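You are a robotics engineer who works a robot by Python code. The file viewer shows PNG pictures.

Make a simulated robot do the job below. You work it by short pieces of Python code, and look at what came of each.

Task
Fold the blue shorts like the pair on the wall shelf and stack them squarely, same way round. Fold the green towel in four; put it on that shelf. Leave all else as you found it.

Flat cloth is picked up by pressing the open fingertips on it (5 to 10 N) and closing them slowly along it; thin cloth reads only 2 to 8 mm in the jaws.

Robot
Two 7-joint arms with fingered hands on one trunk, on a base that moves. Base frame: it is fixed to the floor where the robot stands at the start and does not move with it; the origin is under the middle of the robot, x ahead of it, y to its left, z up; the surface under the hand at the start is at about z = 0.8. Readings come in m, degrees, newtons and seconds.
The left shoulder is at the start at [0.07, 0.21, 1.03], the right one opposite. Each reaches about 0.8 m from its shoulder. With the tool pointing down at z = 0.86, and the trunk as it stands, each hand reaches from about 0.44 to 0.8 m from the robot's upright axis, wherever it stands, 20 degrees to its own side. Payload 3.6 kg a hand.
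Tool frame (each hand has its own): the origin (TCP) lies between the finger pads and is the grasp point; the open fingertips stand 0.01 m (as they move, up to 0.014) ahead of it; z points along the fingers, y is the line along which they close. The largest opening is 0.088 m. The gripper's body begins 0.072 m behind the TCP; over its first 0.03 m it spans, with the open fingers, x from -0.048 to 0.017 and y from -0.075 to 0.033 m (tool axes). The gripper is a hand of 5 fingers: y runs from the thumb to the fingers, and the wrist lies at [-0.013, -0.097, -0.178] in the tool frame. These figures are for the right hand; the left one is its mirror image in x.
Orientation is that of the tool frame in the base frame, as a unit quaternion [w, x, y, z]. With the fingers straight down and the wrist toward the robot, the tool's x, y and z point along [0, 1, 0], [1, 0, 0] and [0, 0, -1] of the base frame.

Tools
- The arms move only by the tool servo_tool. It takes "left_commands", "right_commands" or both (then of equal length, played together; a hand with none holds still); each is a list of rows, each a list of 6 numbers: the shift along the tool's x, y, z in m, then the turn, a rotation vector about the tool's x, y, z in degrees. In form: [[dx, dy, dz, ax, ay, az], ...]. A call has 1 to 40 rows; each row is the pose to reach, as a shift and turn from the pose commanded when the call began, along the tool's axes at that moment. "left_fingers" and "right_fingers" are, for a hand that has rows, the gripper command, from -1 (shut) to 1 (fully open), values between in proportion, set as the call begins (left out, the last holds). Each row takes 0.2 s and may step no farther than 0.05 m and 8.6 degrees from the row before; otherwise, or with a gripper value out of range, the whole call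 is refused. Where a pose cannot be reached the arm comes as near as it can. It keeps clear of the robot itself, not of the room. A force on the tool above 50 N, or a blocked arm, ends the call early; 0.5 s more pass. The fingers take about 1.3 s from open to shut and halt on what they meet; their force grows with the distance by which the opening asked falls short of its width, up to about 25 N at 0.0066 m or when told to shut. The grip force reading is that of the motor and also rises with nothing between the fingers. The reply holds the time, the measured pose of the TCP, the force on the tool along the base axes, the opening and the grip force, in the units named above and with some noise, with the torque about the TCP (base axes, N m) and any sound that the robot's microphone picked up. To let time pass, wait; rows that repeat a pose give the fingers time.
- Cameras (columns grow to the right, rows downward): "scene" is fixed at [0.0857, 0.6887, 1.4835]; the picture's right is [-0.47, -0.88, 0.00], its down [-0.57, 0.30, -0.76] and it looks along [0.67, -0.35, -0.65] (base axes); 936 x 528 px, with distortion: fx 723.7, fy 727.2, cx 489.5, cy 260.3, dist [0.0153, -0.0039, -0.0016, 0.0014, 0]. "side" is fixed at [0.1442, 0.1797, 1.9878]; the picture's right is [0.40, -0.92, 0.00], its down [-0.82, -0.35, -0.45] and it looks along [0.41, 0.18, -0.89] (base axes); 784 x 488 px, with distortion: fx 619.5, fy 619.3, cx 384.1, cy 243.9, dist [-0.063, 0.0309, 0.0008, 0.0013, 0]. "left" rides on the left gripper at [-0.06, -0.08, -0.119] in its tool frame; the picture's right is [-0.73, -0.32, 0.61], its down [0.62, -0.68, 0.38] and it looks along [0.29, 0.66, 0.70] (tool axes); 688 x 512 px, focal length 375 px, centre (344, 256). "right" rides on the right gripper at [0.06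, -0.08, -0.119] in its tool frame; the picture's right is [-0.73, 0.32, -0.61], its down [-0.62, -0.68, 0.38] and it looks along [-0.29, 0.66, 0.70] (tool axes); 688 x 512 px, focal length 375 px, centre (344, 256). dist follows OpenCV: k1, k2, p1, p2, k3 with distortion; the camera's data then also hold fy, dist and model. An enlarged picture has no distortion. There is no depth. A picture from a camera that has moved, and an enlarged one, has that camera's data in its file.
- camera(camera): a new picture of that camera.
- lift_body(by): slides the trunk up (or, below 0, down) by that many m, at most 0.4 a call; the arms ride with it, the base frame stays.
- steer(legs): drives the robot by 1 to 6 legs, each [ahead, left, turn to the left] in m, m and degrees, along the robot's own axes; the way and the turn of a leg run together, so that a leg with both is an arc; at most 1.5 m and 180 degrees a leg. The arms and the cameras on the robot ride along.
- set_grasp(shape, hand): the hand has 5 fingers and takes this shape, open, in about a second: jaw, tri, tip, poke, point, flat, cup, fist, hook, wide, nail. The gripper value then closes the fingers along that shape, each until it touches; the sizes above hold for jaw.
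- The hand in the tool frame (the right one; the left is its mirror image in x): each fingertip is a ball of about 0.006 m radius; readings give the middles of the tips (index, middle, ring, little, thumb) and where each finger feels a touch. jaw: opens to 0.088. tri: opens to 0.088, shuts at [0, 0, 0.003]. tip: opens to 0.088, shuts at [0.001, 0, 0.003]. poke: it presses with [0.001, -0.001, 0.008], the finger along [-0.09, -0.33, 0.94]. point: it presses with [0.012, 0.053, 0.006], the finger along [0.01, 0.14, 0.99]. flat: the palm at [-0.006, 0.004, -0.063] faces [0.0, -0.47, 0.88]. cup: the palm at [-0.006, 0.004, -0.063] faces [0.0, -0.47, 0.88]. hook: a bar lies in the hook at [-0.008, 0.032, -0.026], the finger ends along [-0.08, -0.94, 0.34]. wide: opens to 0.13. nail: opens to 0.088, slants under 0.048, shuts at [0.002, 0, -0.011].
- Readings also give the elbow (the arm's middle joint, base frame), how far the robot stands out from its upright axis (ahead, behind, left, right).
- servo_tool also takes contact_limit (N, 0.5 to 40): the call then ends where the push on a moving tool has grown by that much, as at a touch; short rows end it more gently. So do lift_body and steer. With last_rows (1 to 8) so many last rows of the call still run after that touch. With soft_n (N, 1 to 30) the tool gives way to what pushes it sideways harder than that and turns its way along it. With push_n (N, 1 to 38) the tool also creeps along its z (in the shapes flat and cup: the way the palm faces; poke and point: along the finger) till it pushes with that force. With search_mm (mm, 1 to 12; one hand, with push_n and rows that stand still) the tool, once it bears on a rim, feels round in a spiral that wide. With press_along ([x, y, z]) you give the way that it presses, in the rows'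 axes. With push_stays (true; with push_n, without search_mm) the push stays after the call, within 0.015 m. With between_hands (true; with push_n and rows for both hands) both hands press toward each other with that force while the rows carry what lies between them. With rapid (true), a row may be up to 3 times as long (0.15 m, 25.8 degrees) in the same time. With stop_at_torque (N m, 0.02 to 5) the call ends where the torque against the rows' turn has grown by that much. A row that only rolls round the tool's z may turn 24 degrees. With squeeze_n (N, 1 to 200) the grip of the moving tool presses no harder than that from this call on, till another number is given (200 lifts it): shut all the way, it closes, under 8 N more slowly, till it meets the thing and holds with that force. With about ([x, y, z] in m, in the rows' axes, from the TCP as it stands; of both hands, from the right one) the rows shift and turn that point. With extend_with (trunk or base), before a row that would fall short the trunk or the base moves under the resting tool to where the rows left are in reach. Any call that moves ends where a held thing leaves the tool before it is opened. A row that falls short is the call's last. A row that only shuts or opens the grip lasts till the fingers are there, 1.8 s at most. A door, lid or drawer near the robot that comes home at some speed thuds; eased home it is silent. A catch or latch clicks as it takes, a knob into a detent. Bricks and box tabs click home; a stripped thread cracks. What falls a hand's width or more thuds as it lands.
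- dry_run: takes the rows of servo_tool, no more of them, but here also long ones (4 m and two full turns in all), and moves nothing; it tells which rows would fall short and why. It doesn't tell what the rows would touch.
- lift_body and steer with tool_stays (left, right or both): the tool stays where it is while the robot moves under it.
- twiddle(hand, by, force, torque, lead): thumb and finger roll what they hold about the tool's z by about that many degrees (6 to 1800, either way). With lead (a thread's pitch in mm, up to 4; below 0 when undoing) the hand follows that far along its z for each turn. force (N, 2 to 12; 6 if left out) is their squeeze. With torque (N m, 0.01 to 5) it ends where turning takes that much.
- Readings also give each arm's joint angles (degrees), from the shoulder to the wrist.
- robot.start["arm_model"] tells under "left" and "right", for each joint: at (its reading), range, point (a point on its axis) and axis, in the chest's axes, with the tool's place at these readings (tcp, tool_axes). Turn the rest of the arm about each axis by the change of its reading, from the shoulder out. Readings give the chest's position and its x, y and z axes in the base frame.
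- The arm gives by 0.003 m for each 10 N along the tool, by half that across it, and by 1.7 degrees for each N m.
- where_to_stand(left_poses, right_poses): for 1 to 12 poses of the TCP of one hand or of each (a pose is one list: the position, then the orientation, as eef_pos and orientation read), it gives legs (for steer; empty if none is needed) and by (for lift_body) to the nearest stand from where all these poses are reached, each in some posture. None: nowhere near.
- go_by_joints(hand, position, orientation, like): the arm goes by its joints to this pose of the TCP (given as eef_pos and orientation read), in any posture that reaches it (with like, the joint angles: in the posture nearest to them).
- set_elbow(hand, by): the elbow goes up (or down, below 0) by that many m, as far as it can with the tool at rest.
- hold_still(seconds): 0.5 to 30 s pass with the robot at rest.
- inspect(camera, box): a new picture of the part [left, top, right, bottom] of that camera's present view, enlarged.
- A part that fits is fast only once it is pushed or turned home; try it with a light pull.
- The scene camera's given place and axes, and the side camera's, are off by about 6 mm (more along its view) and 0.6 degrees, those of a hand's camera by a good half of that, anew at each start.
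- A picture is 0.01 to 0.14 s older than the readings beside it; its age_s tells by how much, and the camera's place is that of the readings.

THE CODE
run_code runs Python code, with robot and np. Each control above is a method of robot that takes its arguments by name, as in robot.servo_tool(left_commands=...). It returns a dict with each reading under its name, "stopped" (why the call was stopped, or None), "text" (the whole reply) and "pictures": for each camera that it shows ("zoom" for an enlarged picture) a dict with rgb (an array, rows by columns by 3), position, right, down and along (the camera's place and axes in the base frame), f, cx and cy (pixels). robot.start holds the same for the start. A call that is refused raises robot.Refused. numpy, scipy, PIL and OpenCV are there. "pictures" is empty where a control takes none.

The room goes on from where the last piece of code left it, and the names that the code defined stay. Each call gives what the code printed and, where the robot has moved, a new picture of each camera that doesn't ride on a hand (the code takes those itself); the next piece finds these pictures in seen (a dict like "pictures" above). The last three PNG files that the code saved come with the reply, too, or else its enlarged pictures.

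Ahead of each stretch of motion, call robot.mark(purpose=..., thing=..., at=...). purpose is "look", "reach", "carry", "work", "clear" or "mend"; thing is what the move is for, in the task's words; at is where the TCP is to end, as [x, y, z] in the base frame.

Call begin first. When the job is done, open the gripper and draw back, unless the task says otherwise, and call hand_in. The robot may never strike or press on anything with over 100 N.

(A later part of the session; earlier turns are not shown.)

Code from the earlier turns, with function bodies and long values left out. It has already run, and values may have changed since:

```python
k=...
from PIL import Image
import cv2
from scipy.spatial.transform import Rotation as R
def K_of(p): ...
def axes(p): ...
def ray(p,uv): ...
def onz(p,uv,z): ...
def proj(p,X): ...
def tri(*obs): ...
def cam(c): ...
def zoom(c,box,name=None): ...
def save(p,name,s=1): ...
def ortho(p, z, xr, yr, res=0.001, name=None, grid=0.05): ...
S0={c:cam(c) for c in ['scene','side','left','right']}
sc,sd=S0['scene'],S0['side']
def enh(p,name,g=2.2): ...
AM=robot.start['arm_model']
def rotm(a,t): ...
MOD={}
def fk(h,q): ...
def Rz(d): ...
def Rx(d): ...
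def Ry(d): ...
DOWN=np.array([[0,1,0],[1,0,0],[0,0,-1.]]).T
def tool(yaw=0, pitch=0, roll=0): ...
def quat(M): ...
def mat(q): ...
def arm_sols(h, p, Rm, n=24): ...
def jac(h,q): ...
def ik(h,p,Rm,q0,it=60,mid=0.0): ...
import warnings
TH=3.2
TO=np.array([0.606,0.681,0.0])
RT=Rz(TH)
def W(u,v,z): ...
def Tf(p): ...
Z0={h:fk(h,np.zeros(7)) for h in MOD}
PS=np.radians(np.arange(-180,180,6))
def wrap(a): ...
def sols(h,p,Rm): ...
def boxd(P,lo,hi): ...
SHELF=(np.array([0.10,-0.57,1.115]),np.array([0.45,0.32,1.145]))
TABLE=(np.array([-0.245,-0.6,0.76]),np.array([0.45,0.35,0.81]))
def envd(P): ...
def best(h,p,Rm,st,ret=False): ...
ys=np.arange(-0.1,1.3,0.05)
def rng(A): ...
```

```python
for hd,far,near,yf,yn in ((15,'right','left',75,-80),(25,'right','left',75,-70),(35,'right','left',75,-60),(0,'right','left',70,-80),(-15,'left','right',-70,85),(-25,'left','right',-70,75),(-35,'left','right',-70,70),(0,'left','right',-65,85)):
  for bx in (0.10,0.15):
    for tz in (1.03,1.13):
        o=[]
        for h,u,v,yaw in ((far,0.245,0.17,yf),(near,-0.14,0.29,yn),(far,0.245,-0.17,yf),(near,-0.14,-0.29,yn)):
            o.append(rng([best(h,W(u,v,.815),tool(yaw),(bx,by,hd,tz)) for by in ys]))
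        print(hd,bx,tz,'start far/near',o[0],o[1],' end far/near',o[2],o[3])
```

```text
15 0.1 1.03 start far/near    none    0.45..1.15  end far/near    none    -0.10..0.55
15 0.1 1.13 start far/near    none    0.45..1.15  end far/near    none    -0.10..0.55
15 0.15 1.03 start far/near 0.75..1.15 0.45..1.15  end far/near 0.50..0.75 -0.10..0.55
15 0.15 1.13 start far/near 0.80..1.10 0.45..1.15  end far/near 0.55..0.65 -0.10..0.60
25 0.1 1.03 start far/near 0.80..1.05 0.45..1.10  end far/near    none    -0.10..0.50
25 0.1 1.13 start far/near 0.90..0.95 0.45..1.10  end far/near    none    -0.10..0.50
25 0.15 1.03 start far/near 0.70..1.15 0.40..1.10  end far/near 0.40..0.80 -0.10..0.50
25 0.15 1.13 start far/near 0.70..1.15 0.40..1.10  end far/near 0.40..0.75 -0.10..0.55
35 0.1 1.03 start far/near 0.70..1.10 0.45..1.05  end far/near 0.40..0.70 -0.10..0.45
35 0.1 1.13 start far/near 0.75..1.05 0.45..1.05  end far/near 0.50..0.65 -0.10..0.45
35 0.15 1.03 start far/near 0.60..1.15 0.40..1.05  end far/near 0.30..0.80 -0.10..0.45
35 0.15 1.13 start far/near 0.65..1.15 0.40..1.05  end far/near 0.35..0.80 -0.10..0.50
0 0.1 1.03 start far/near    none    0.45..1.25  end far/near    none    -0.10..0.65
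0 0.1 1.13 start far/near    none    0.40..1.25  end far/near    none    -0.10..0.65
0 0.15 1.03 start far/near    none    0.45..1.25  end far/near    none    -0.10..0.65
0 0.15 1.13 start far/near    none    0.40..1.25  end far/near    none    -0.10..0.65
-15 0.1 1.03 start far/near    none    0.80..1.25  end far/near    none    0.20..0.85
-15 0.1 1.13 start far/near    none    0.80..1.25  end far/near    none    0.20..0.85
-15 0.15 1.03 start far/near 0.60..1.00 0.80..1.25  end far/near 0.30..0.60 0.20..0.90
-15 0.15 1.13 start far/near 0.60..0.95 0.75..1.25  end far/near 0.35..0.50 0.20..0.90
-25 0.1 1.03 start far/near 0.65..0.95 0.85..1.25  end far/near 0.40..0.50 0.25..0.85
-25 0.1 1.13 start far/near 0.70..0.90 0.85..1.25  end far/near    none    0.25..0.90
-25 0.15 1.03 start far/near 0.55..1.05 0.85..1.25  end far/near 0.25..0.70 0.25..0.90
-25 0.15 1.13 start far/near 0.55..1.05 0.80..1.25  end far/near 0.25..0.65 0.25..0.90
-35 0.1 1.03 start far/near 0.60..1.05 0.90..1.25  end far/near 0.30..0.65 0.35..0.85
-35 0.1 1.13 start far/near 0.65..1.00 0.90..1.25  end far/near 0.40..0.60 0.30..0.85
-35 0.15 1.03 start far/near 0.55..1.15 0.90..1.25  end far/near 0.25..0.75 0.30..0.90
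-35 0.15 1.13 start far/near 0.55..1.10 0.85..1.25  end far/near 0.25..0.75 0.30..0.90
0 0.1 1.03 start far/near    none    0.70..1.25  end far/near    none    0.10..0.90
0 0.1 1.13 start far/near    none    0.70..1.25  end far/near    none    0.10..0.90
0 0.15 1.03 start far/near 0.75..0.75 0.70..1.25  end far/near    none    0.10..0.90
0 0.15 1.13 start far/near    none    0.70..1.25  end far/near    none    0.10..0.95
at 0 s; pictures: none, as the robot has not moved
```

```python
from scipy.spatial.transform import Slerp
def caps(h,q,st):
    bx,by,hd,tz=st;Rb=Rz(hd);c=np.array([bx,by,tz]);p,Rm,pts,ax=fk(h,q);s=1 if h=='right' else -1
    L=[]
    def seg(a,b,r,n=6): 
        for t in np.linspace(0,1,n): L.append(np.r_[Rb@(a+(b-a)*t)+c,r])
    seg(pts[1],pts[3],0.055);seg(pts[3],pts[5],0.048);seg(pts[5],pts[5],0.065,1)
    seg(pts[6],p+Rm@np.array([-0.013*s,-0.01,-0.07]),0.045,4);seg(p+Rm@np.array([0.06*s,-0.08,-0.119]),p+Rm@np.array([0.06*s,-0.08,-0.119]),0.03,1)
    return np.array(L)
def clear(qs,st):
    C={h:caps(h,qs[h],st) for h in qs};o={h:round(float((envd(C[h][:,:3])-C[h][:,3]).min()),3) for h in C}
    if len(C)==2:
        a,b=C['left'],C['right'];o['arms']=round(float((np.linalg.norm(a[:,None,:3]-b[None,:,:3],axis=2)-a[:,None,3]-b[None,:,3]).min()),3)
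    return o
def toc(p,Rm,st):
    Rb=Rz(st[2]);return Rb.T@(np.array(p)-np.array([st[0],st[1],st[3]])),Rb.T@Rm
for hd in (30,38,45):
  for tz in (1.03,1.1):
    print('--',hd,tz)
    s0=(0.125,0.72,hd,tz);d=RT@np.array([0,-0.3,0]);s1=(s0[0]+d[0],s0[1]+d[1],hd,tz)
    for st,fr,nr in ((s0,(W(.25,.175,.815),tool(78)),(W(-.145,.285,.815),tool(-75))),(s0,(W(.25,.15,.89),tool(80,20)),(W(-.145,.16,.98),tool(-75))),(s1,(W(.25,-.17,.83),tool(85,25)),(W(-.145,-.285,.83),tool(-75)))):
        a=best('right',*fr,st,True);b=best('left',*nr,st,True)
        if a[1] is None or b[1] is None: print('none',a[0],b[0]);continue
        print(round(a[0],2),a[1].round(),round(b[0],2),b[1].round(),clear({'right':a[1],'left':b[1]},st))
```

```text
-- 30 1.03
0.89 [  96.   25. -124.   37.  149.  -52.  -55.] 2.0 [ 101.   42. -110.  114.  120.  -47.  -49.] {'right': 0.033, 'left': 0.029, 'arms': 0.287}
0.9 [ 85.  44. -80.  55. 126. -52. -54.] 2.12 [ 135.   21. -114.  112.  -26.   42.  136.] {'right': 0.024, 'left': 0.188, 'arms': 0.201}
1.32 [ 78.  44. -81.  48. 142. -53. -75.] 1.56 [ 86.   0. -91. 108.  84. -53.   4.] {'right': 0.036, 'left': 0.044, 'arms': 0.091}
-- 30 1.1
0.54 [  87.   22. -122.   28.  152.  -50.  -62.] 2.22 [  84.   42. -103.  111.  107.  -47.  -48.] {'right': 0.029, 'left': 0.029, 'arms': 0.287}
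0.9 [ 67.  39. -56.  52. 109. -55. -56.] 1.83 [105.  26. -95. 116. 115. -50. -20.] {'right': 0.025, 'left': 0.188, 'arms': 0.195}
0.94 [ 71.  39. -81.  38. 148. -54. -86.] 1.59 [ 72.   1. -92. 106.  72. -55.  -0.] {'right': 0.036, 'left': 0.043, 'arms': 0.111}
-- 38 1.03
1.49 [ 82.  46. -81.  54. 105. -59. -38.] 2.24 [ 101.   30. -110.  106.  126.  -47.  -55.] {'right': 0.032, 'left': 0.029, 'arms': 0.287}
0.9 [ 86.  60. -85.  66. 129. -48. -52.] 2.33 [ 129.   13. -107.  105.  -28.   46.  135.] {'right': 0.025, 'left': 0.188, 'arms': 0.186}
1.79 [ 66.  58. -65.  60. 132. -53. -69.] 1.0 [ 83.  -8. -89. 102.  86. -56.  -4.] {'right': 0.035, 'left': 0.043, 'arms': 0.084}
-- 38 1.1
1.36 [ 65.  40. -57.  49.  89. -60. -43.] 2.36 [  91.   28. -112.  103.  119.  -44.  -57.] {'right': 0.031, 'left': 0.029, 'arms': 0.288}
0.9 [ 60.  54. -53.  64. 111. -52. -53.] 2.31 [ 111.   15. -101.  109.  127.  -45.  -32.] {'right': 0.025, 'left': 0.188, 'arms': 0.185}
1.5 [ 60.  54. -65.  53. 138. -51. -80.] 1.04 [ 69.  -7. -91.  99.  75. -58.  -8.] {'right': 0.035, 'left': 0.043, 'arms': 0.108}
-- 45 1.03
1.48 [ 76.  59. -74.  64. 102. -59. -35.] 2.16 [ 101.   19. -110.   99.  131.  -49.  -60.] {'right': 0.031, 'left': 0.029, 'arms': 0.288}
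0.9 [ 80.  72. -77.  73. 126. -48. -49.] 1.94 [ 124.    6. -102.   99.  -31.   50.  134.] {'right': 0.025, 'left': 0.188, 'arms': 0.166}
2.07 [ 68.  72. -74.  67. -36.  48. 107.] 0.51 [ 85. -15. -91.  96.  91. -55. -10.] {'right': 0.036, 'left': 0.043, 'arms': 0.079}
-- 45 1.1
1.45 [ 59.  53. -54.  59.  92. -59. -39.] 2.3 [  92.   18. -113.   96.  125.  -45.  -63.] {'right': 0.031, 'left': 0.029, 'arms': 0.288}
0.9 [ 45.  64. -36.  71. 109. -52. -51.] 2.0 [108.   7. -97. 103. 127. -50. -35.] {'right': 0.025, 'left': 0.188, 'arms': 0.165}
1.81 [ 45.  64. -49.  60. 136. -50. -78.] 0.57 [ 66. -14. -90.  94.  76. -61. -15.] {'right': 0.035, 'left': 0.043, 'arms': 0.094}
at 0 s; pictures: none, as the robot has not moved
```

```python
ST0=(0.125,0.72,38,1.03)
qr=np.array(robot.start['right_joint angles']);ql=np.array(robot.start['left_joint angles'])
pre=W(-0.02,0.10,0.93)
pc,Rc=toc(pre,tool(60,15),ST0)
Q,el,w,S,mg=sols('right',pc,Rc)
k=(Q[:,5]<0)&(mg>10)
for q,e in list(zip(Q[k],el[k]))[::2]:
    P=np.array([fk('right',qr+(q-qr)*t)[0] for t in np.linspace(0,1,21)])
    cl=min(clear({'right':qr+(q-qr)*t},ST0)['right'] for t in np.linspace(0,1,21))
    Pw=P@Rz(38).T+[ST0[0],ST0[1],1.03]
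    print(q.round(),e,'clear',cl,'tcp',envd(Pw).min().round(3),P.min(0),P.max(0))
print(pc)
```

```text
Traceback (most recent call last):
  File "code10", line 6, in <module>
    Q,el,w,S,mg=sols('right',pc,Rc)
    ^^^^^^^^^^^
TypeError: cannot unpack non-iterable NoneType object
at 0 s; pictures: none, as the robot has not moved
```

```python
for pre,Rm in ((W(0.03,0.22,0.92),tool(55,15)),(W(0.06,0.22,0.90),tool(60,25)),(W(0.0,0.27,0.95),tool(45,20))):
  pc,Rc=toc(pre,Rm,ST0);print(pre,pc)
  Q,el,w,S,mg=sols('right',pc,Rc)
  k=(Q[:,5]<0)&(mg>10)
  for q,e in list(zip(Q[k],el[k]))[::3]:
    P=np.array([fk('right',qr+(q-qr)*t)[0] for t in np.linspace(0,1,21)])
    cl=min(clear({'right':qr+(q-qr)*t},ST0)['right'] for t in np.linspace(0,1,21))
    Pw=P@Rz(38).T+[ST0[0],ST0[1],1.03]
    print(q.round(),e,'clear',cl,'tcp',envd(Pw).min().round(3),P.min(0),P.max(0))
```

```text
[0.6237 0.9023 0.92  ] [ 0.5052 -0.1633 -0.11  ]
[ 135.   54. -135.  129.   52.  -43.   77.] [ 0.2208 -0.4487  0.1244] clear 0.069 tcp 0.112 [ 0.4931 -0.1637 -0.1082] [0.5622 0.1021 0.0403]
[ 109.   62. -103.  129.   54.  -57.   64.] [ 0.2298 -0.4698  0.0473] clear 0.051 tcp 0.098 [ 0.4859 -0.1641 -0.1083] [0.5788 0.1212 0.0916]
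[ 75.  61. -65. 129.  52. -70.  53.] [ 0.2394 -0.4659 -0.0325] clear 0.044 tcp 0.072 [ 0.4718 -0.1643 -0.1085] [0.5936 0.1452 0.1372]
[-45. 126.  45. 129.  52. -43.  77.] [ 0.2208 -0.4487  0.1244] clear -0.016 tcp 0.051 [ 0.5051 -0.3778 -0.1082] [0.5979 0.0736 0.0337]
[0.6536 0.904  0.9   ] [ 0.5298 -0.1805 -0.13  ]
[ 127.   62. -135.  127.   29.  -34.   82.] [ 0.2118 -0.4719  0.0815] clear 0.048 tcp 0.092 [ 0.5171 -0.1809 -0.1282] [ 0.5684  0.0745 -0.0004]
[ 93.  69. -95. 127.  39. -43.  60.] [ 0.2075 -0.4866  0.0034] clear 0.047 tcp 0.092 [ 0.4976 -0.1812 -0.1283] [0.5832 0.1034 0.0534]
[ 55.  64. -51. 127.  43. -54.  44.] [ 0.2064 -0.4767 -0.0755] clear 0.042 tcp 0.07 [ 0.4763 -0.1815 -0.1285] [0.6002 0.1354 0.1045]
[ 36.  51. -27. 127.  43. -65.  30.] [ 0.2085 -0.4431 -0.1476] clear 0.017 tcp 0.045 [ 0.4555 -0.1817 -0.1289] [0.6127 0.1637 0.1493]
[-38. 132.  24. 127.  11. -28. 112.] [ 0.2189 -0.4339  0.1511] clear 0.001 tcp 0.092 [ 0.53   -0.3671 -0.1282] [ 0.5993  0.0557 -0.0221]
[-53. 118.  45. 127.  29. -34.  82.] [ 0.2118 -0.4719  0.0815] clear 0.008 tcp 0.092 [ 0.53   -0.371  -0.1282] [ 0.5985  0.0738 -0.0138]
[0.5909 0.9506 0.95  ] [ 0.5091 -0.1052 -0.08  ]
[ 141.   35. -135.  130.   49.  -53.  106.] [ 0.2502 -0.37    0.1915] clear 0.104 tcp 0.142 [ 0.4706 -0.1053 -0.0781] [0.5622 0.1463 0.032 ]
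[ 124.   44. -116.  130.   48.  -66.   93.] [ 0.2724 -0.4067  0.1232] clear 0.068 tcp 0.142 [ 0.4721 -0.1056 -0.0781] [0.5622 0.1538 0.0808]
at 0 s; pictures: none, as the robot has not moved
```

```python
LAST={}
def rep(r,full=False):
    LAST.update({k:v for k,v in r.items() if k not in('pictures','text')})
    if full: print(r['text']);return
    print('t',r.get('clock'),'stopped',r['stopped'],'base',r.get('robot x, y, heading'),'chest z',r.get('chest position',[0,0,0])[2])
    for h in('left','right'):
        if h+'_eef_pos' in r: print(' ',h,'T',Tf(r[h+'_eef_pos']),'F',r[h+'_wrist_force'],'gap',r[h+'_finger_gap'],'grip',r[h+'_grasp_force'],'q',np.round(r[h+'_joint angles']).astype(int).tolist())
    ks=tuple(k+':' for k in r)
    ex=[l for l in r['text'].split('\n') if not l.startswith(ks) or 'touch' in l or 'sound' in l]
    if ex: print('  |',' | '.join(ex))
robot.mark(purpose='reach',thing='blue shorts',at=W(.25,.175,.815).tolist())
r=robot.steer(legs=[[0.14,0.60,38]]);rep(r,True)
```

```text
clock: 4.2
left_eef_pos: [-0.0478, 1.164, 0.9627]
left_orientation: [0.001, 0.434, 0.901, 0.0]
left_wrist_force: [-0.3, -0.6, -0.2]
left_torque: [0.05, -0.06, 0.02]
left_finger_gap: 0.0877
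left_grasp_force: 0.1
left_shape: jaw
left_fingertips: [[-0.0057, 0.0489, 0.0019], [0.0086, 0.0497, 0.0028], [0.0227, 0.0499, -0.0003], [0.036, 0.0485, -0.0158], [0.0, -0.0498, 0.0008]]
left_joint angles: [-66.2, 73.8, 94.5, 125.3, 88.2, -81.1, 19.3]
left_elbow: [-0.371, 1.006, 1.009]
right_eef_pos: [0.3487, 0.9873, 1.0058]
right_orientation: [0.0, 0.434, 0.901, -0.001]
right_wrist_force: [0.9, -0.5, -0.1]
right_torque: [0.06, 0.1, 0.07]
right_finger_gap: 0.0876
right_grasp_force: 0.2
right_shape: jaw
right_fingertips: [[0.0047, 0.0489, 0.002], [-0.0086, 0.05, 0.0029], [-0.0231, 0.0497, 0.0004], [-0.0356, 0.0483, -0.0156], [-0.0005, -0.0498, 0.0007]]
right_joint angles: [115.4, 9.5, -95.7, 81.4, -100.3, 80.9, -106.6]
right_elbow: [0.354, 0.632, 1.16]
trunk travel left (down, up): [-0.566, 0.374]
robot x, y, heading: [-0.0617, 0.5989, 38.6]
stands out: [0.63, 0.27, 0.58, 0.29]
chest position: [-0.0626, 0.5983, 1.0302]
chest axes: [[0.7807, 0.6249, -0.002], [-0.6249, 0.7807, -0.0016], [0.0006, 0.0025, 1.0]]
at 4 s; pictures: scene, side
```

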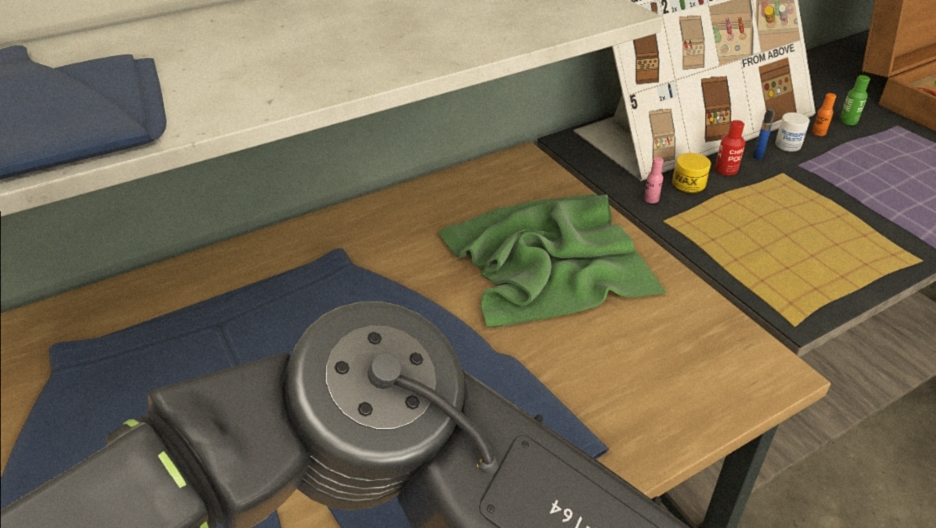

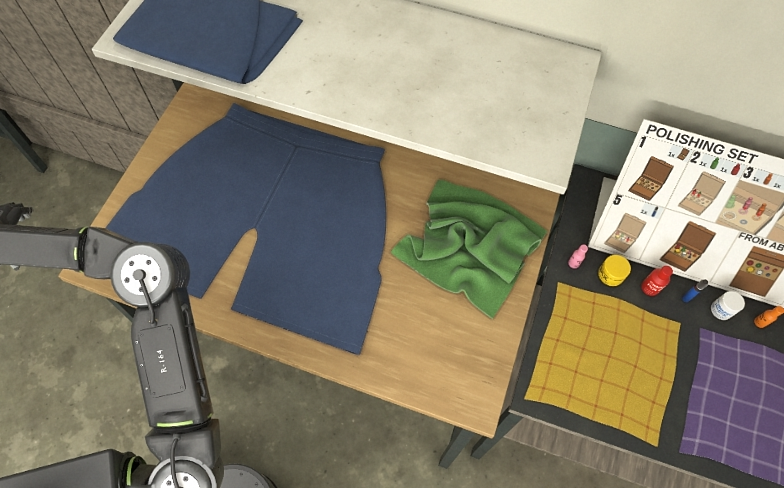

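```python
S1={c:cam(c) for c in ['scene','side','left','right']}
zb=zoom('side',[0,300,320,488],'a.png')
save(S1['right'],'b.png',1.3)
for z in (0.1,0.3):print(z,[onz(sd,uv,z) for uv in ((225,466),(245,466),(265,474),(278,487))])
for z in (1.1,1.15):print(z,[onz(sd,uv,z) for uv in ((0,470),(112,451),(122,487))])
```

```text
0.1 [array([0.1631, 0.6937, 0.1   ]), array([0.1868, 0.6399, 0.1   ]), array([0.1907, 0.5759, 0.1   ]), array([0.1741, 0.5249, 0.1   ])]
0.3 [array([0.1611, 0.6392, 0.3   ]), array([0.1823, 0.5912, 0.3   ]), array([0.1857, 0.534 , 0.3   ]), array([0.1709, 0.4883, 0.3   ])]
1.1 [array([0.0201, 0.7065, 1.1   ]), array([0.106 , 0.5765, 1.1   ]), array([0.0716, 0.5371, 1.1   ])]
1.15 [array([0.0271, 0.6769, 1.15  ]), array([0.1081, 0.5542, 1.15  ]), array([0.0757, 0.517 , 1.15  ])]
at 4 s; pictures: a.png, b.png
```

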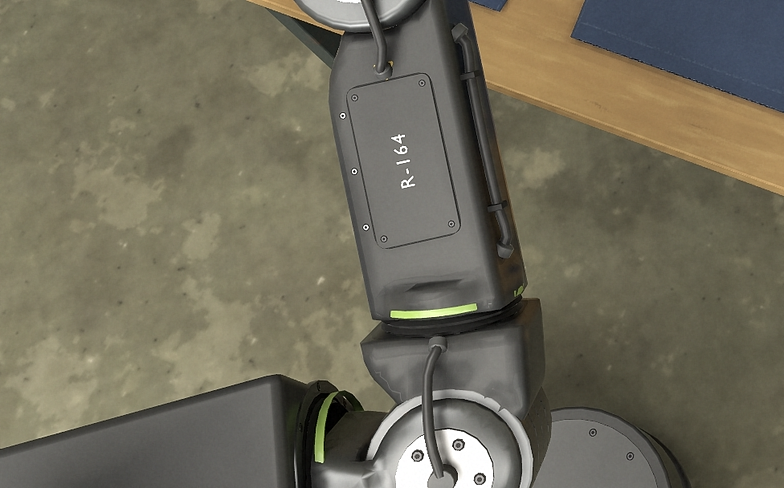

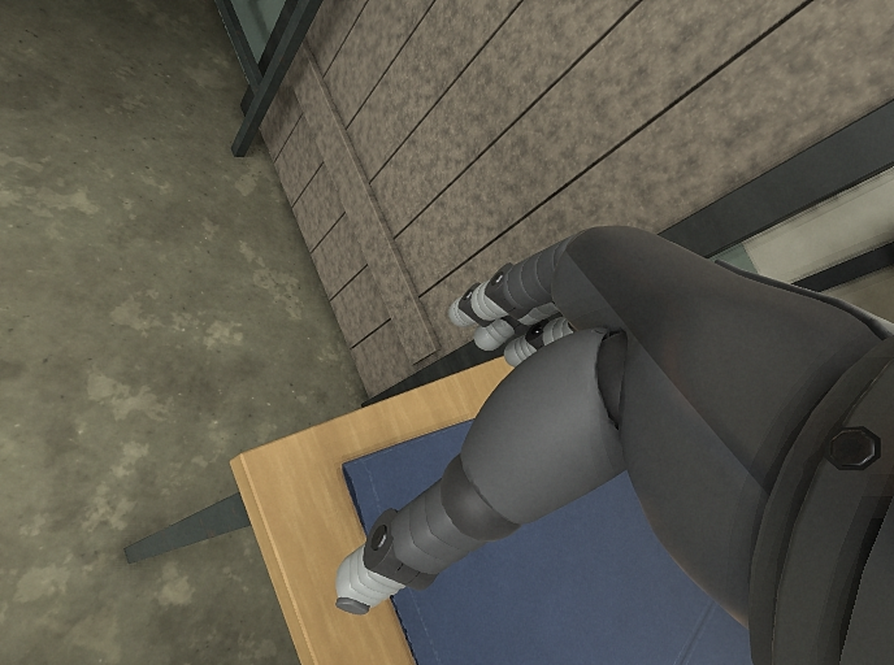

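```python
zz=zoom('right',[488,40,688,260],'a.png')
Image.fromarray(S0['left']['rgb'][0:300,0:300]).resize((900,900),Image.LANCZOS).save('b.png')
save(S1['left'],'c.png')
print(tri((S1['right'],(343/1.3,464/1.3)),(sd,(85,256))),tri((S1['right'],(230/1.3,461/1.3)),(sd,(59,276))))
print(tri((S0['left'],(659/1.3,298/1.3)),(sd,(360,354)),(sc,(607,449))))
print(tri((S0['right'],(184/1.3,339/1.3)),(sd,(494,318)),(sc,(664,292))))
```

```text
(array([0.4097, 0.9869, 0.8184]), [0.0054, 0.0054]) (array([0.3478, 1.0146, 0.8087]), [0.0021, 0.0021])
(array([0.4423, 0.3579, 0.8208]), [0.0039, 0.0016, 0.0042])
(array([0.6241, 0.1391, 0.8075]), [0.0084, 0.0056, 0.0058])
at 4 s; pictures: a.png, b.png, c.png
```

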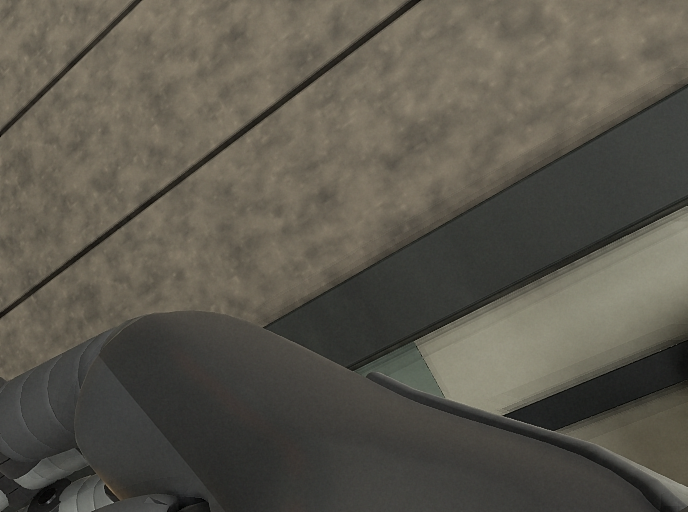

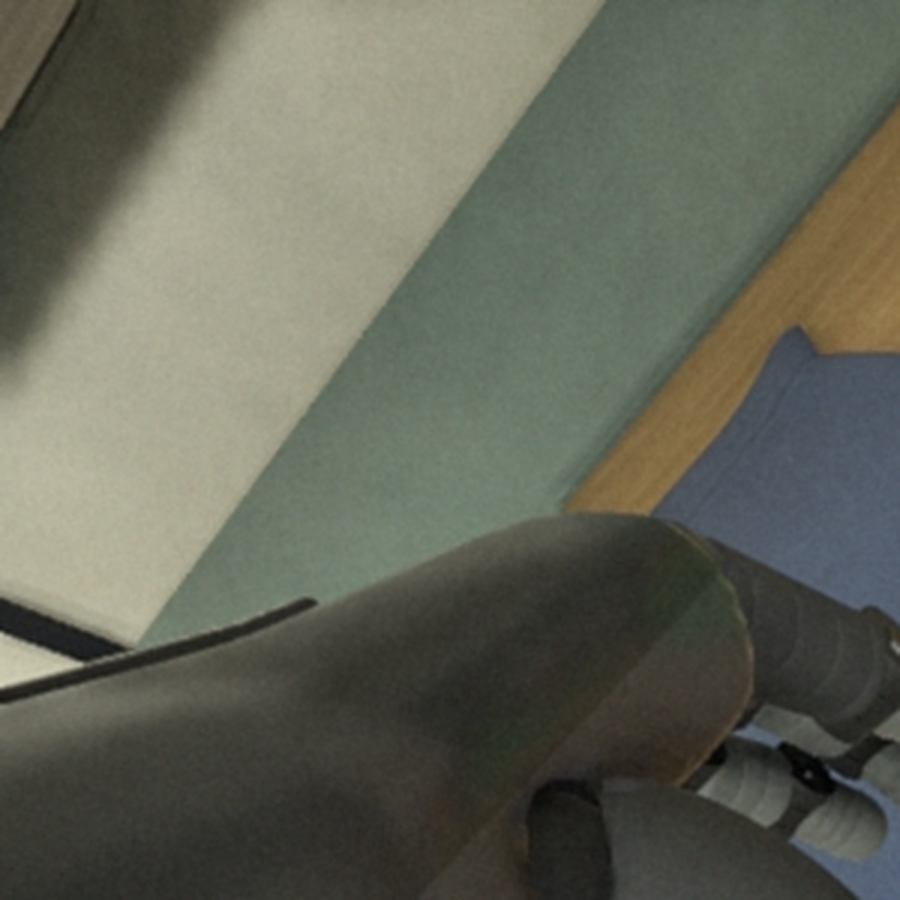

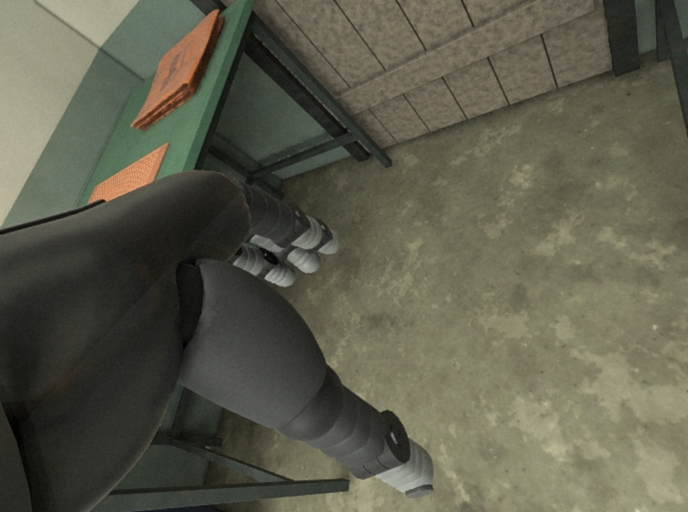

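```python
def onu(p,uv,u):
    o,v=ray(p,uv);ot=Tf(o);vt=v@RT;return ot+vt*(u-ot[0])/vt[0]
print(onu(S0['left'],(0,203),0.395),onu(S0['left'],(42,218),0.395))
print(onu(zz,(520,414),0.395),onu(zz,(688,358),0.395),onu(zz,(420,345),0.395))
# underside of shelf in the first left picture
print(onu(S0['left'],(0,42),0.41),onu(S0['left'],(25,0),0.41))
zr=zoom('right',[608,130,688,230],'a.png')
Image.fromarray(S0['right']['rgb']).save('b.png')
```

```text
[0.395  0.2513 1.0241] [0.395  0.2485 0.9613]
[0.395  0.2887 0.9929] [0.395  0.2818 1.083 ] [0.395  0.3616 0.9607]
[ 0.41   -0.0022  1.1242] [ 0.41   -0.0753  1.1241]
at 4 s; pictures: a.png, b.png
```

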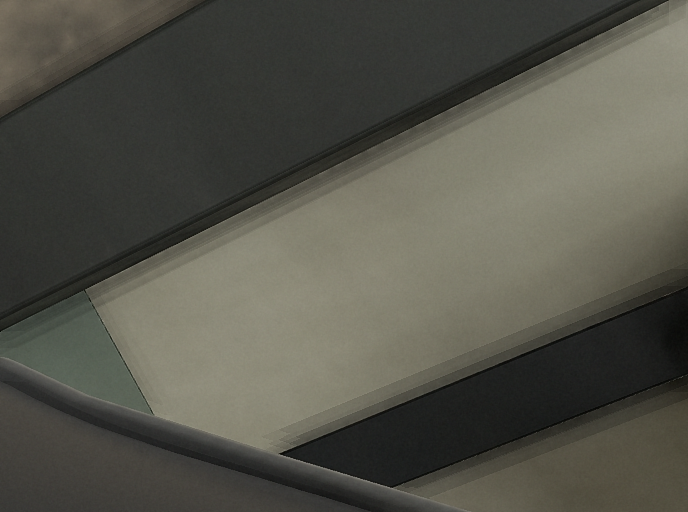

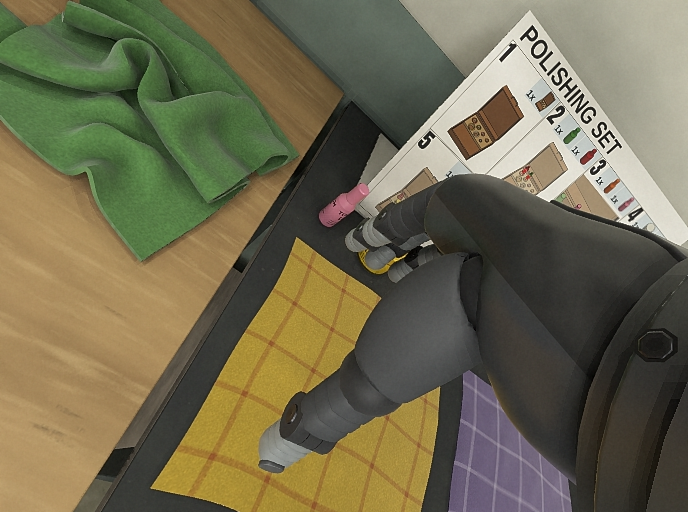

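```python
def orthoT(p,z,ur,vr,res=0.001,name=None,grid=0.05,pts=(),gain=1.0):
    q=dict(p);q['position']=Tf(p['position'])
    for k in('right','down','along'):q[k]=np.array(p[k])@RT
    if gain!=1:q['rgb']=np.clip(p['rgb']*gain,0,255).astype(np.uint8)
    raw=ortho(q,z,ur,vr,res,None,0);im=raw.copy();ov=im.copy()
    gu=np.arange(np.ceil(ur[0]/grid-1e-6)*grid,ur[1],grid);gv=np.arange(np.ceil(vr[0]/grid-1e-6)*grid,vr[1],grid)
    for g in gu: i=int(round((ur[1]-g)/res));cv2.line(ov,(0,i),(im.shape[1],i),(255,255,255),1)
    for g in gv: j=int(round((vr[1]-g)/res));cv2.line(ov,(j,0),(j,im.shape[0]),(255,255,255),1)
    im=cv2.addWeighted(ov,0.25,im,0.75,0)
    for g in gu: cv2.putText(im,'%.2f'%g,(2,int(round((ur[1]-g)/res))+4),0,0.4,(255,40,40),1)
    for g in gv: cv2.putText(im,'%.2f'%g,(int(round((vr[1]-g)/res))-16,12),0,0.4,(255,40,40),1)
    for u,v in pts: cv2.circle(im,(int(round((vr[1]-v)/res)),int(round((ur[1]-u)/res))),4,(255,255,0),1)
    if name: Image.fromarray(im).save(name)
    return im
orthoT(sd,0.818,(-0.27,0.33),(-0.62,0.38),0.001,'a.png',gain=1.3)
ql=np.array(LAST['left_joint angles'])
preL=W(-0.15,0.285,0.88)
pc,Rc=toc(preL,tool(-85,0),ST0)
Q,el,w,S,mg=sols('left',pc,Rc)
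k=(Q[:,5]<0)&(mg>10)
for q,e in list(zip(Q[k],el[k]))[::2]:
    P=np.array([fk('left',ql+(q-ql)*t)[0] for t in np.linspace(0,1,21)])
    cl=min(clear({'left':ql+(q-ql)*t},ST0)['left'] for t in np.linspace(0,1,21))
    Pw=P@Rz(38).T+[ST0[0],ST0[1],1.03]
    print(q.round(),e,'clear',cl,'tcp',envd(Pw).min().round(3),P.min(0),P.max(0))
```

```text
[ 92.  30. -88. 104. 122. -70. -54.] [0.3473 0.3378 0.0126] clear 0.094 tcp 0.069 [ 0.3599 -0.0091 -0.1618] [ 0.4305  0.431  -0.0643]
[ 103.   30. -101.  104.  132.  -62.  -61.] [0.3431 0.3348 0.0576] clear 0.094 tcp 0.069 [ 0.3609 -0.0207 -0.1507] [ 0.4279  0.4309 -0.0643]
[ 113.   27. -113.  104.  143.  -55.  -69.] [0.3358 0.323  0.1008] clear 0.095 tcp 0.07 [ 0.3611 -0.0381 -0.1505] [ 0.4223  0.4309 -0.0643]
at 4 s; pictures: a.png
```

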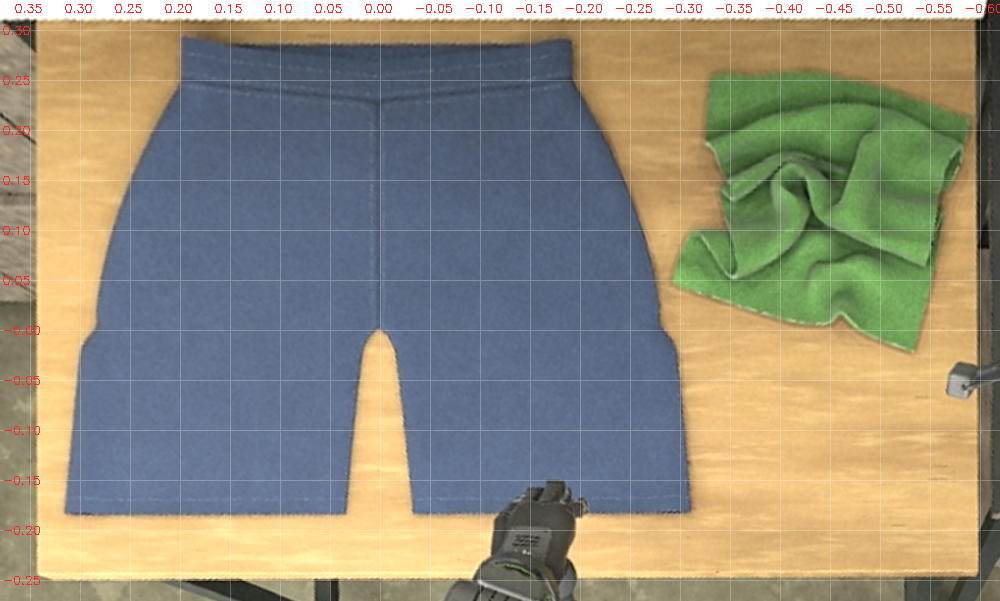

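```python
from scipy.interpolate import PchipInterpolator
def TT(yaw=0,pitch=0,roll=0): return tool(yaw+TH,pitch,roll)
def pose(h): return np.array(LAST[h+'_eef_pos']),mat(LAST[h+'_orientation'])
def stand():
    b=LAST['robot x, y, heading'];return (b[0],b[1],b[2],LAST['chest position'][2])
def leg_to(x,y,hd):
    b=LAST['robot x, y, heading'];d=Rz(-b[2])@np.array([x-b[0],y-b[1],0]);t=np.radians(hd-b[2])
    k=1 if abs(t)<1e-6 else (t/2)/np.sin(t/2);d=Rz(-np.degrees(t)/2)@d*k
    return [float(d[0]),float(d[1]),float(hd-b[2])]
def plan(wps,v=0.15,w=30,hold=0,start=None,n=None):
    # wps: {hand:[(pos,R),...]} with equal counts -> flowing list of poses per hand
    H=list(wps);P={};Q={}
    for h in H:
        p0,R0=pose(h) if start is None else start[h];ps=[p0];Rs=[R0]
        for p,Rm in wps[h]: ps.append(ps[-1] if p is None else np.array(p,float));Rs.append(Rs[-1] if Rm is None else Rm)
        P[h]=np.array(ps);Q[h]=R.from_matrix(np.array(Rs))
    dt=np.max([np.maximum(np.linalg.norm(np.diff(P[h],axis=0),axis=1)/v,np.degrees((Q[h][1:]*Q[h][:-1].inv()).magnitude())/w) for h in H],0)
    T=np.r_[0,np.cumsum(np.maximum(dt,0.05))];N=n or max(2,int(np.ceil(T[-1]/0.2))+1)
    while True:
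        wt=np.ones(N)
        if N>3: wt[0]=wt[-1]=0.5
        ts=np.cumsum(wt)/wt.sum()*T[-1];ts[-1]=T[-1];out={};ok=True
        for h in H:
            ps=PchipInterpolator(T,P[h])(ts) if len(T)>2 else P[h][0]+(P[h][1]-P[h][0])*(ts/T[-1])[:,None]
            rs=Slerp(T,Q[h])(ts);pa=np.vstack([P[h][:1],ps]);ra=R.concatenate([Q[h][:1],rs])
            if np.linalg.norm(np.diff(pa,axis=0),axis=1).max()>0.047 or np.degrees((ra[1:]*ra[:-1].inv()).magnitude()).max()>8.2: ok=False
            out[h]=list(zip(ps,rs.as_matrix()));out[h]+=[out[h][-1]]*hold
        if ok: return out
        N+=1
def rows(pl):
    kw={}
    for h in pl:
        p0,R0=pose(h)
        kw[h+'_commands']=[np.r_[R0.T@(p-p0),R.from_matrix(R0.T@Rm).as_rotvec(degrees=True)].round(5).tolist() for p,Rm in pl[h]]
    return kw
def sim(pl,st=None,q0=None,verbose=True):
    st=st or stand();qs={h:np.array(q0[h] if q0 else LAST[h+'_joint angles'],float) for h in('left','right')};worst={};emax=0
    for i in range(len(next(iter(pl.values())))):
        for h in pl:
            qs[h],e=ik(h,*toc(*pl[h][i],st),qs[h],mid=0.03);emax=max(emax,e)
        for k,x in clear(qs,st).items(): worst[k]=min(worst.get(k,9),x)
    if verbose: print('sim rows',i+1,'err',round(emax,4),worst,{h:qs[h].round().astype(int).tolist() for h in pl})
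    return qs
def dry(pl):
    r=robot.dry_run(**rows(pl));print('dry:',r['text'][:700]);return r
def run(pl,**kw):
    r=robot.servo_tool(**rows(pl),**kw);rep(r);return r
def grip(gap): return float(np.clip(2*gap/0.088-1,-1,1))
r=robot.steer(legs=[leg_to(0.125,0.72,38)]);rep(r)
if not r['stopped']:
    robot.mark(purpose='reach',thing='blue shorts',at=W(0.07,0.21,0.90).tolist())
    r=robot.go_by_joints(hand='right',position=W(0.07,0.21,0.90).tolist(),orientation=quat(tool(60,25)),like=[93,69,-95,124,39,-43,60]);rep(r)
    robot.mark(purpose='reach',thing='blue shorts',at=W(-0.15,0.285,0.89).tolist())
    r=robot.go_by_joints(hand='left',position=W(-0.15,0.285,0.89).tolist(),orientation=quat(TT(-85,0)),like=[100,30,-98,104,130,-64,-59]);rep(r)
    S2={c:cam(c) for c in ['left','right']};save(S2['left'],'a.png',1.3);save(S2['right'],'b.png',1.3)
```

```text
t 6.2 stopped None base [0.1243, 0.7193, 37.9] chest z 1.0302
  left T [-0.425   0.6311  0.9635] F [-0.1, 0.6, -0.5] gap 0.0877 grip 0.0 q [-66, 74, 95, 125, 88, -81, 19]
  right T [-0.0414  0.4284  1.0073] F [0.9, -0.5, -0.4] gap 0.0876 grip 0.0 q [116, 10, -96, 82, -100, 81, -106]
t 9.2 stopped None base [0.1243, 0.7193, 37.9] chest z 1.0304
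  left T [-0.4228  0.6318  0.9628] F [-0.1, -0.3, -0.4] gap 0.0877 grip 0.1 q [-68, 74, 95, 125, 88, -81, 19]
  right T [0.0707 0.2106 0.899 ] F [-1.1, 0.4, 1.2] gap 0.0879 grip 0.1 q [89, 71, -91, 127, 41, -42, 56]
t 14.2 stopped None base [0.1243, 0.7193, 37.9] chest z 1.0291
  left T [-0.1497  0.2848  0.8901] F [-0.6, 3.3, -0.2] gap 0.0878 grip 0.1 q [104, 31, -100, 106, 132, -60, -56]
  right T [0.0713 0.2095 0.8993] F [-0.5, -0.2, 1.2] gap 0.0879 grip 0.0 q [89, 72, -91, 127, 42, -42, 56]
at 14 s; pictures: scene, side, a.png, b.png
```

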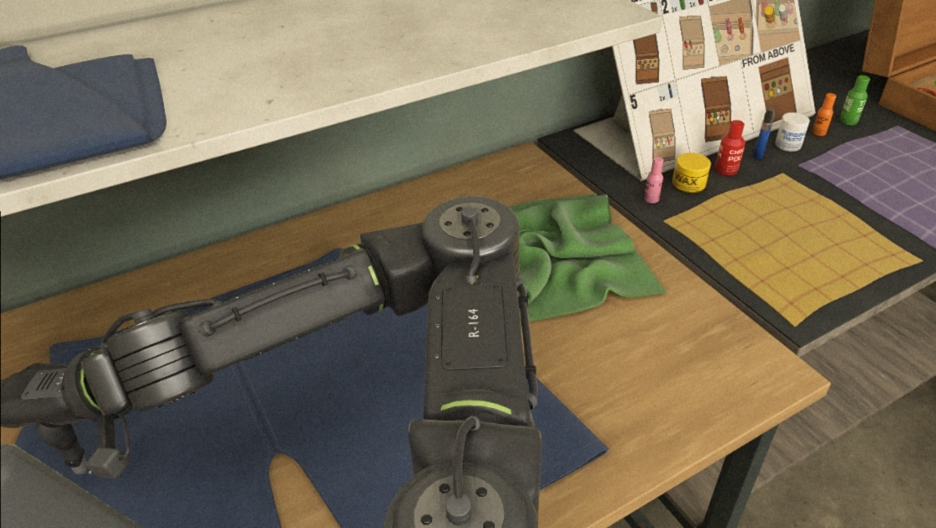

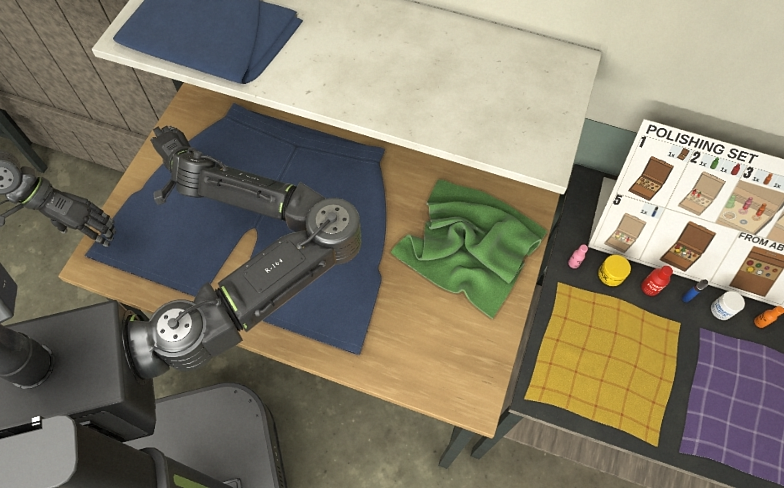

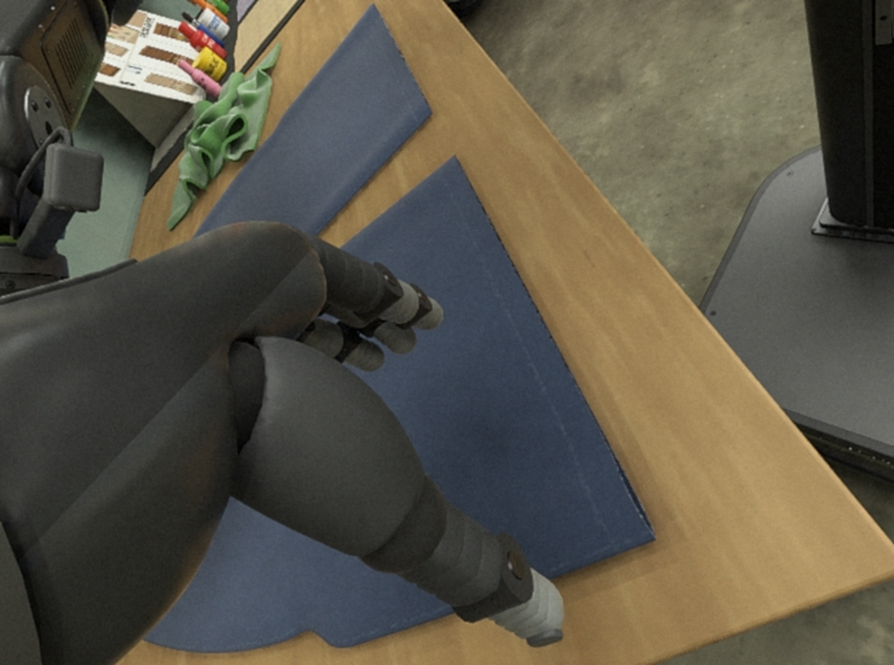

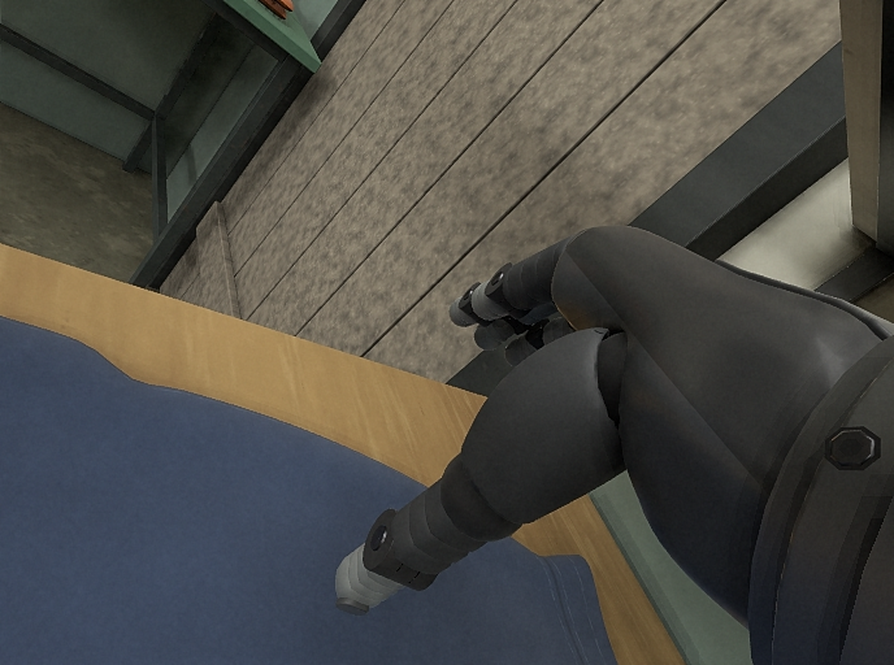

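```python
sd2=cam('side')
for n,p,uv,uv2 in (('hem',S2['left'],(655,540),(85,256)),('hem in',S2['left'],(456,155),(201,298)),('waist',S2['right'],(583,556),(234,103)),('band',S2['right'],(540,556),(226,116)),('notch',S2['right'],(135,380),(133,193))):
    uv=np.array(uv)/1.3;X,e=tri((p,uv),(sd,uv2));print(n,Tf(X),e,Tf(onz(p,uv,0.818)))
st=stand()
for z in (0.15,0.25,0.3):print(z,[(Rz(-st[2])@(onz(sd,uv,z)-[st[0],st[1],0]))[:2] for uv in ((160,399),(230,383),(262,398),(276,425),(286,485))])
print([(Rz(-st[2])@(onz(sd,uv,1.1)-[st[0],st[1],0]))[:2] for uv in ((0,326),(113,302),(138,435))])
gR=W(0.238,0.163,0.836);gL=W(-0.150,0.266,0.836)
pl=plan({'right':[(W(0.19,0.175,0.865),TT(72,8)),(gR,TT(78))],'left':[(W(-0.15,0.272,0.86),None),(gL,TT(-88))]},v=0.12)
sim(pl);dry(pl)
```

```text
hem [-0.1745  0.3222  0.8057] [0.0061, 0.0061] [-0.1711  0.3241  0.818 ]
hem in [-0.1749  0.04    0.806 ] [0.0045, 0.0045] [-0.173   0.0572  0.818 ]
waist [0.2864 0.1899 0.8274] [0.0005, 0.0005] [0.3069 0.1926 0.818 ]
band [0.2521 0.1968 0.8163] [0.0002, 0.0002] [0.2488 0.1961 0.818 ]
notch [0.0547 0.3826 0.6917] [0.0141, 0.0141] [0.0183 0.2763 0.818 ]
0.15 [array([0.2432, 0.1068]), array([ 0.2395, -0.1045]), array([ 0.1713, -0.1904]), array([ 0.0834, -0.2165]), array([-0.0866, -0.2135])]
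0.25 [array([0.2128, 0.0771]), array([ 0.2093, -0.1227]), array([ 0.1448, -0.2039]), array([ 0.0617, -0.2286]), array([-0.0991, -0.2257])]
0.3 [array([0.1976, 0.0623]), array([ 0.1942, -0.1318]), array([ 0.1315, -0.2106]), array([ 0.0508, -0.2346]), array([-0.1053, -0.2318])]
[array([0.1271, 0.0566]), array([ 0.1231, -0.118 ]), array([-0.089 , -0.1391])]
sim rows 9 err 0.0 {'left': 0.051, 'right': 0.02, 'arms': 0.117} {'right': [87, 49, -87, 59, 111, -59, -40], 'left': [92, 28, -95, 105, 120, -61, -55]}
dry: every row is in reach
left fingertips at the last pose, as now bent (base frame): [[0.441, 0.889, 0.834], [0.455, 0.89, 0.833], [0.469, 0.891, 0.836], [0.481, 0.894, 0.852], [0.437, 0.988, 0.835]]
right fingertips at the last pose, as now bent (base frame): [[0.836, 0.907, 0.835], [0.85, 0.906, 0.834], [0.864, 0.903, 0.837], [0.876, 0.899, 0.853], [0.826, 0.808, 0.836]]
at 14 s; pictures: scene, side
```

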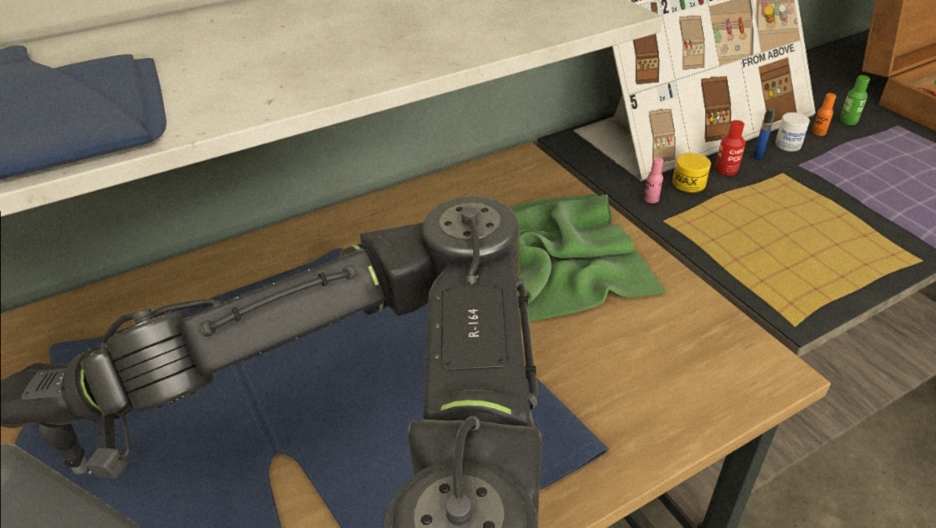

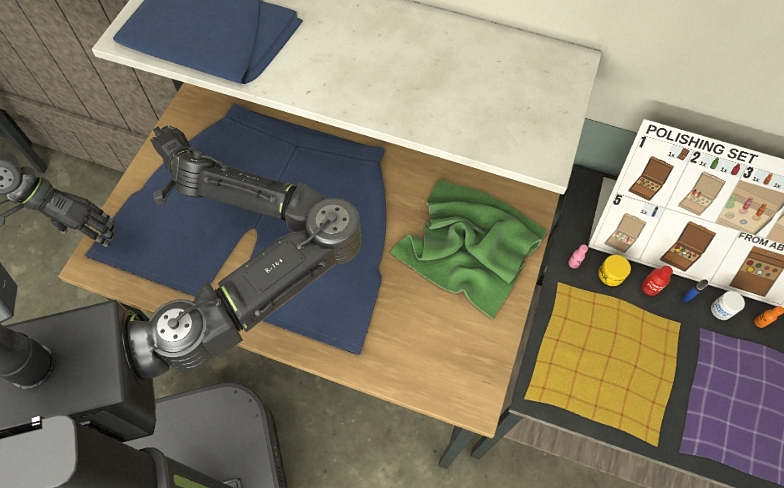

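```python
gR=W(0.238,0.159,0.838);gL=W(-0.142,0.270,0.838)
pl=plan({'right':[(W(0.19,0.175,0.865),TT(72,8)),(gR,TT(78))],'left':[(W(-0.146,0.275,0.86),None),(gL,TT(-88))]},v=0.12)
robot.mark(purpose='reach',thing='blue shorts',at=W(0.238,0.159,0.823).tolist())
r=run(pl,left_fingers=grip(0.066),right_fingers=grip(0.066))
if not r['stopped']:
    z6=[[0]*6]*6
    r=robot.servo_tool(left_commands=z6,right_commands=z6,push_n=7);rep(r)
S3={c:cam(c) for c in ['left','right']};save(S3['left'],'a.png',1.3);save(S3['right'],'b.png',1.3)
```

```text
t 17.4 stopped None base [0.1243, 0.7193, 37.9] chest z 1.0297
  left T [-0.1421  0.2704  0.838 ] F [-0.4, 3.3, -0.4] gap 0.0666 grip 0.0 q [98, 27, -102, 104, 126, -57, -58]
  right T [0.2367 0.1598 0.839 ] F [-0.9, 0.8, 0.1] gap 0.0663 grip 0.0 q [90, 52, -92, 64, 113, -57, -38]
t 19.2 stopped None base [0.1243, 0.7193, 37.9] chest z 1.0297
  left T [-0.1419  0.2703  0.8238] F [-0.4, 3.7, -0.3] gap 0.0666 grip 0.1 q [97, 27, -103, 104, 125, -56, -59]
  right T [0.2368 0.1602 0.8239] F [-0.7, 0.9, 0.2] gap 0.0663 grip 0.1 q [88, 52, -92, 63, 113, -56, -39]
at 19 s; pictures: scene, side, a.png, b.png
```

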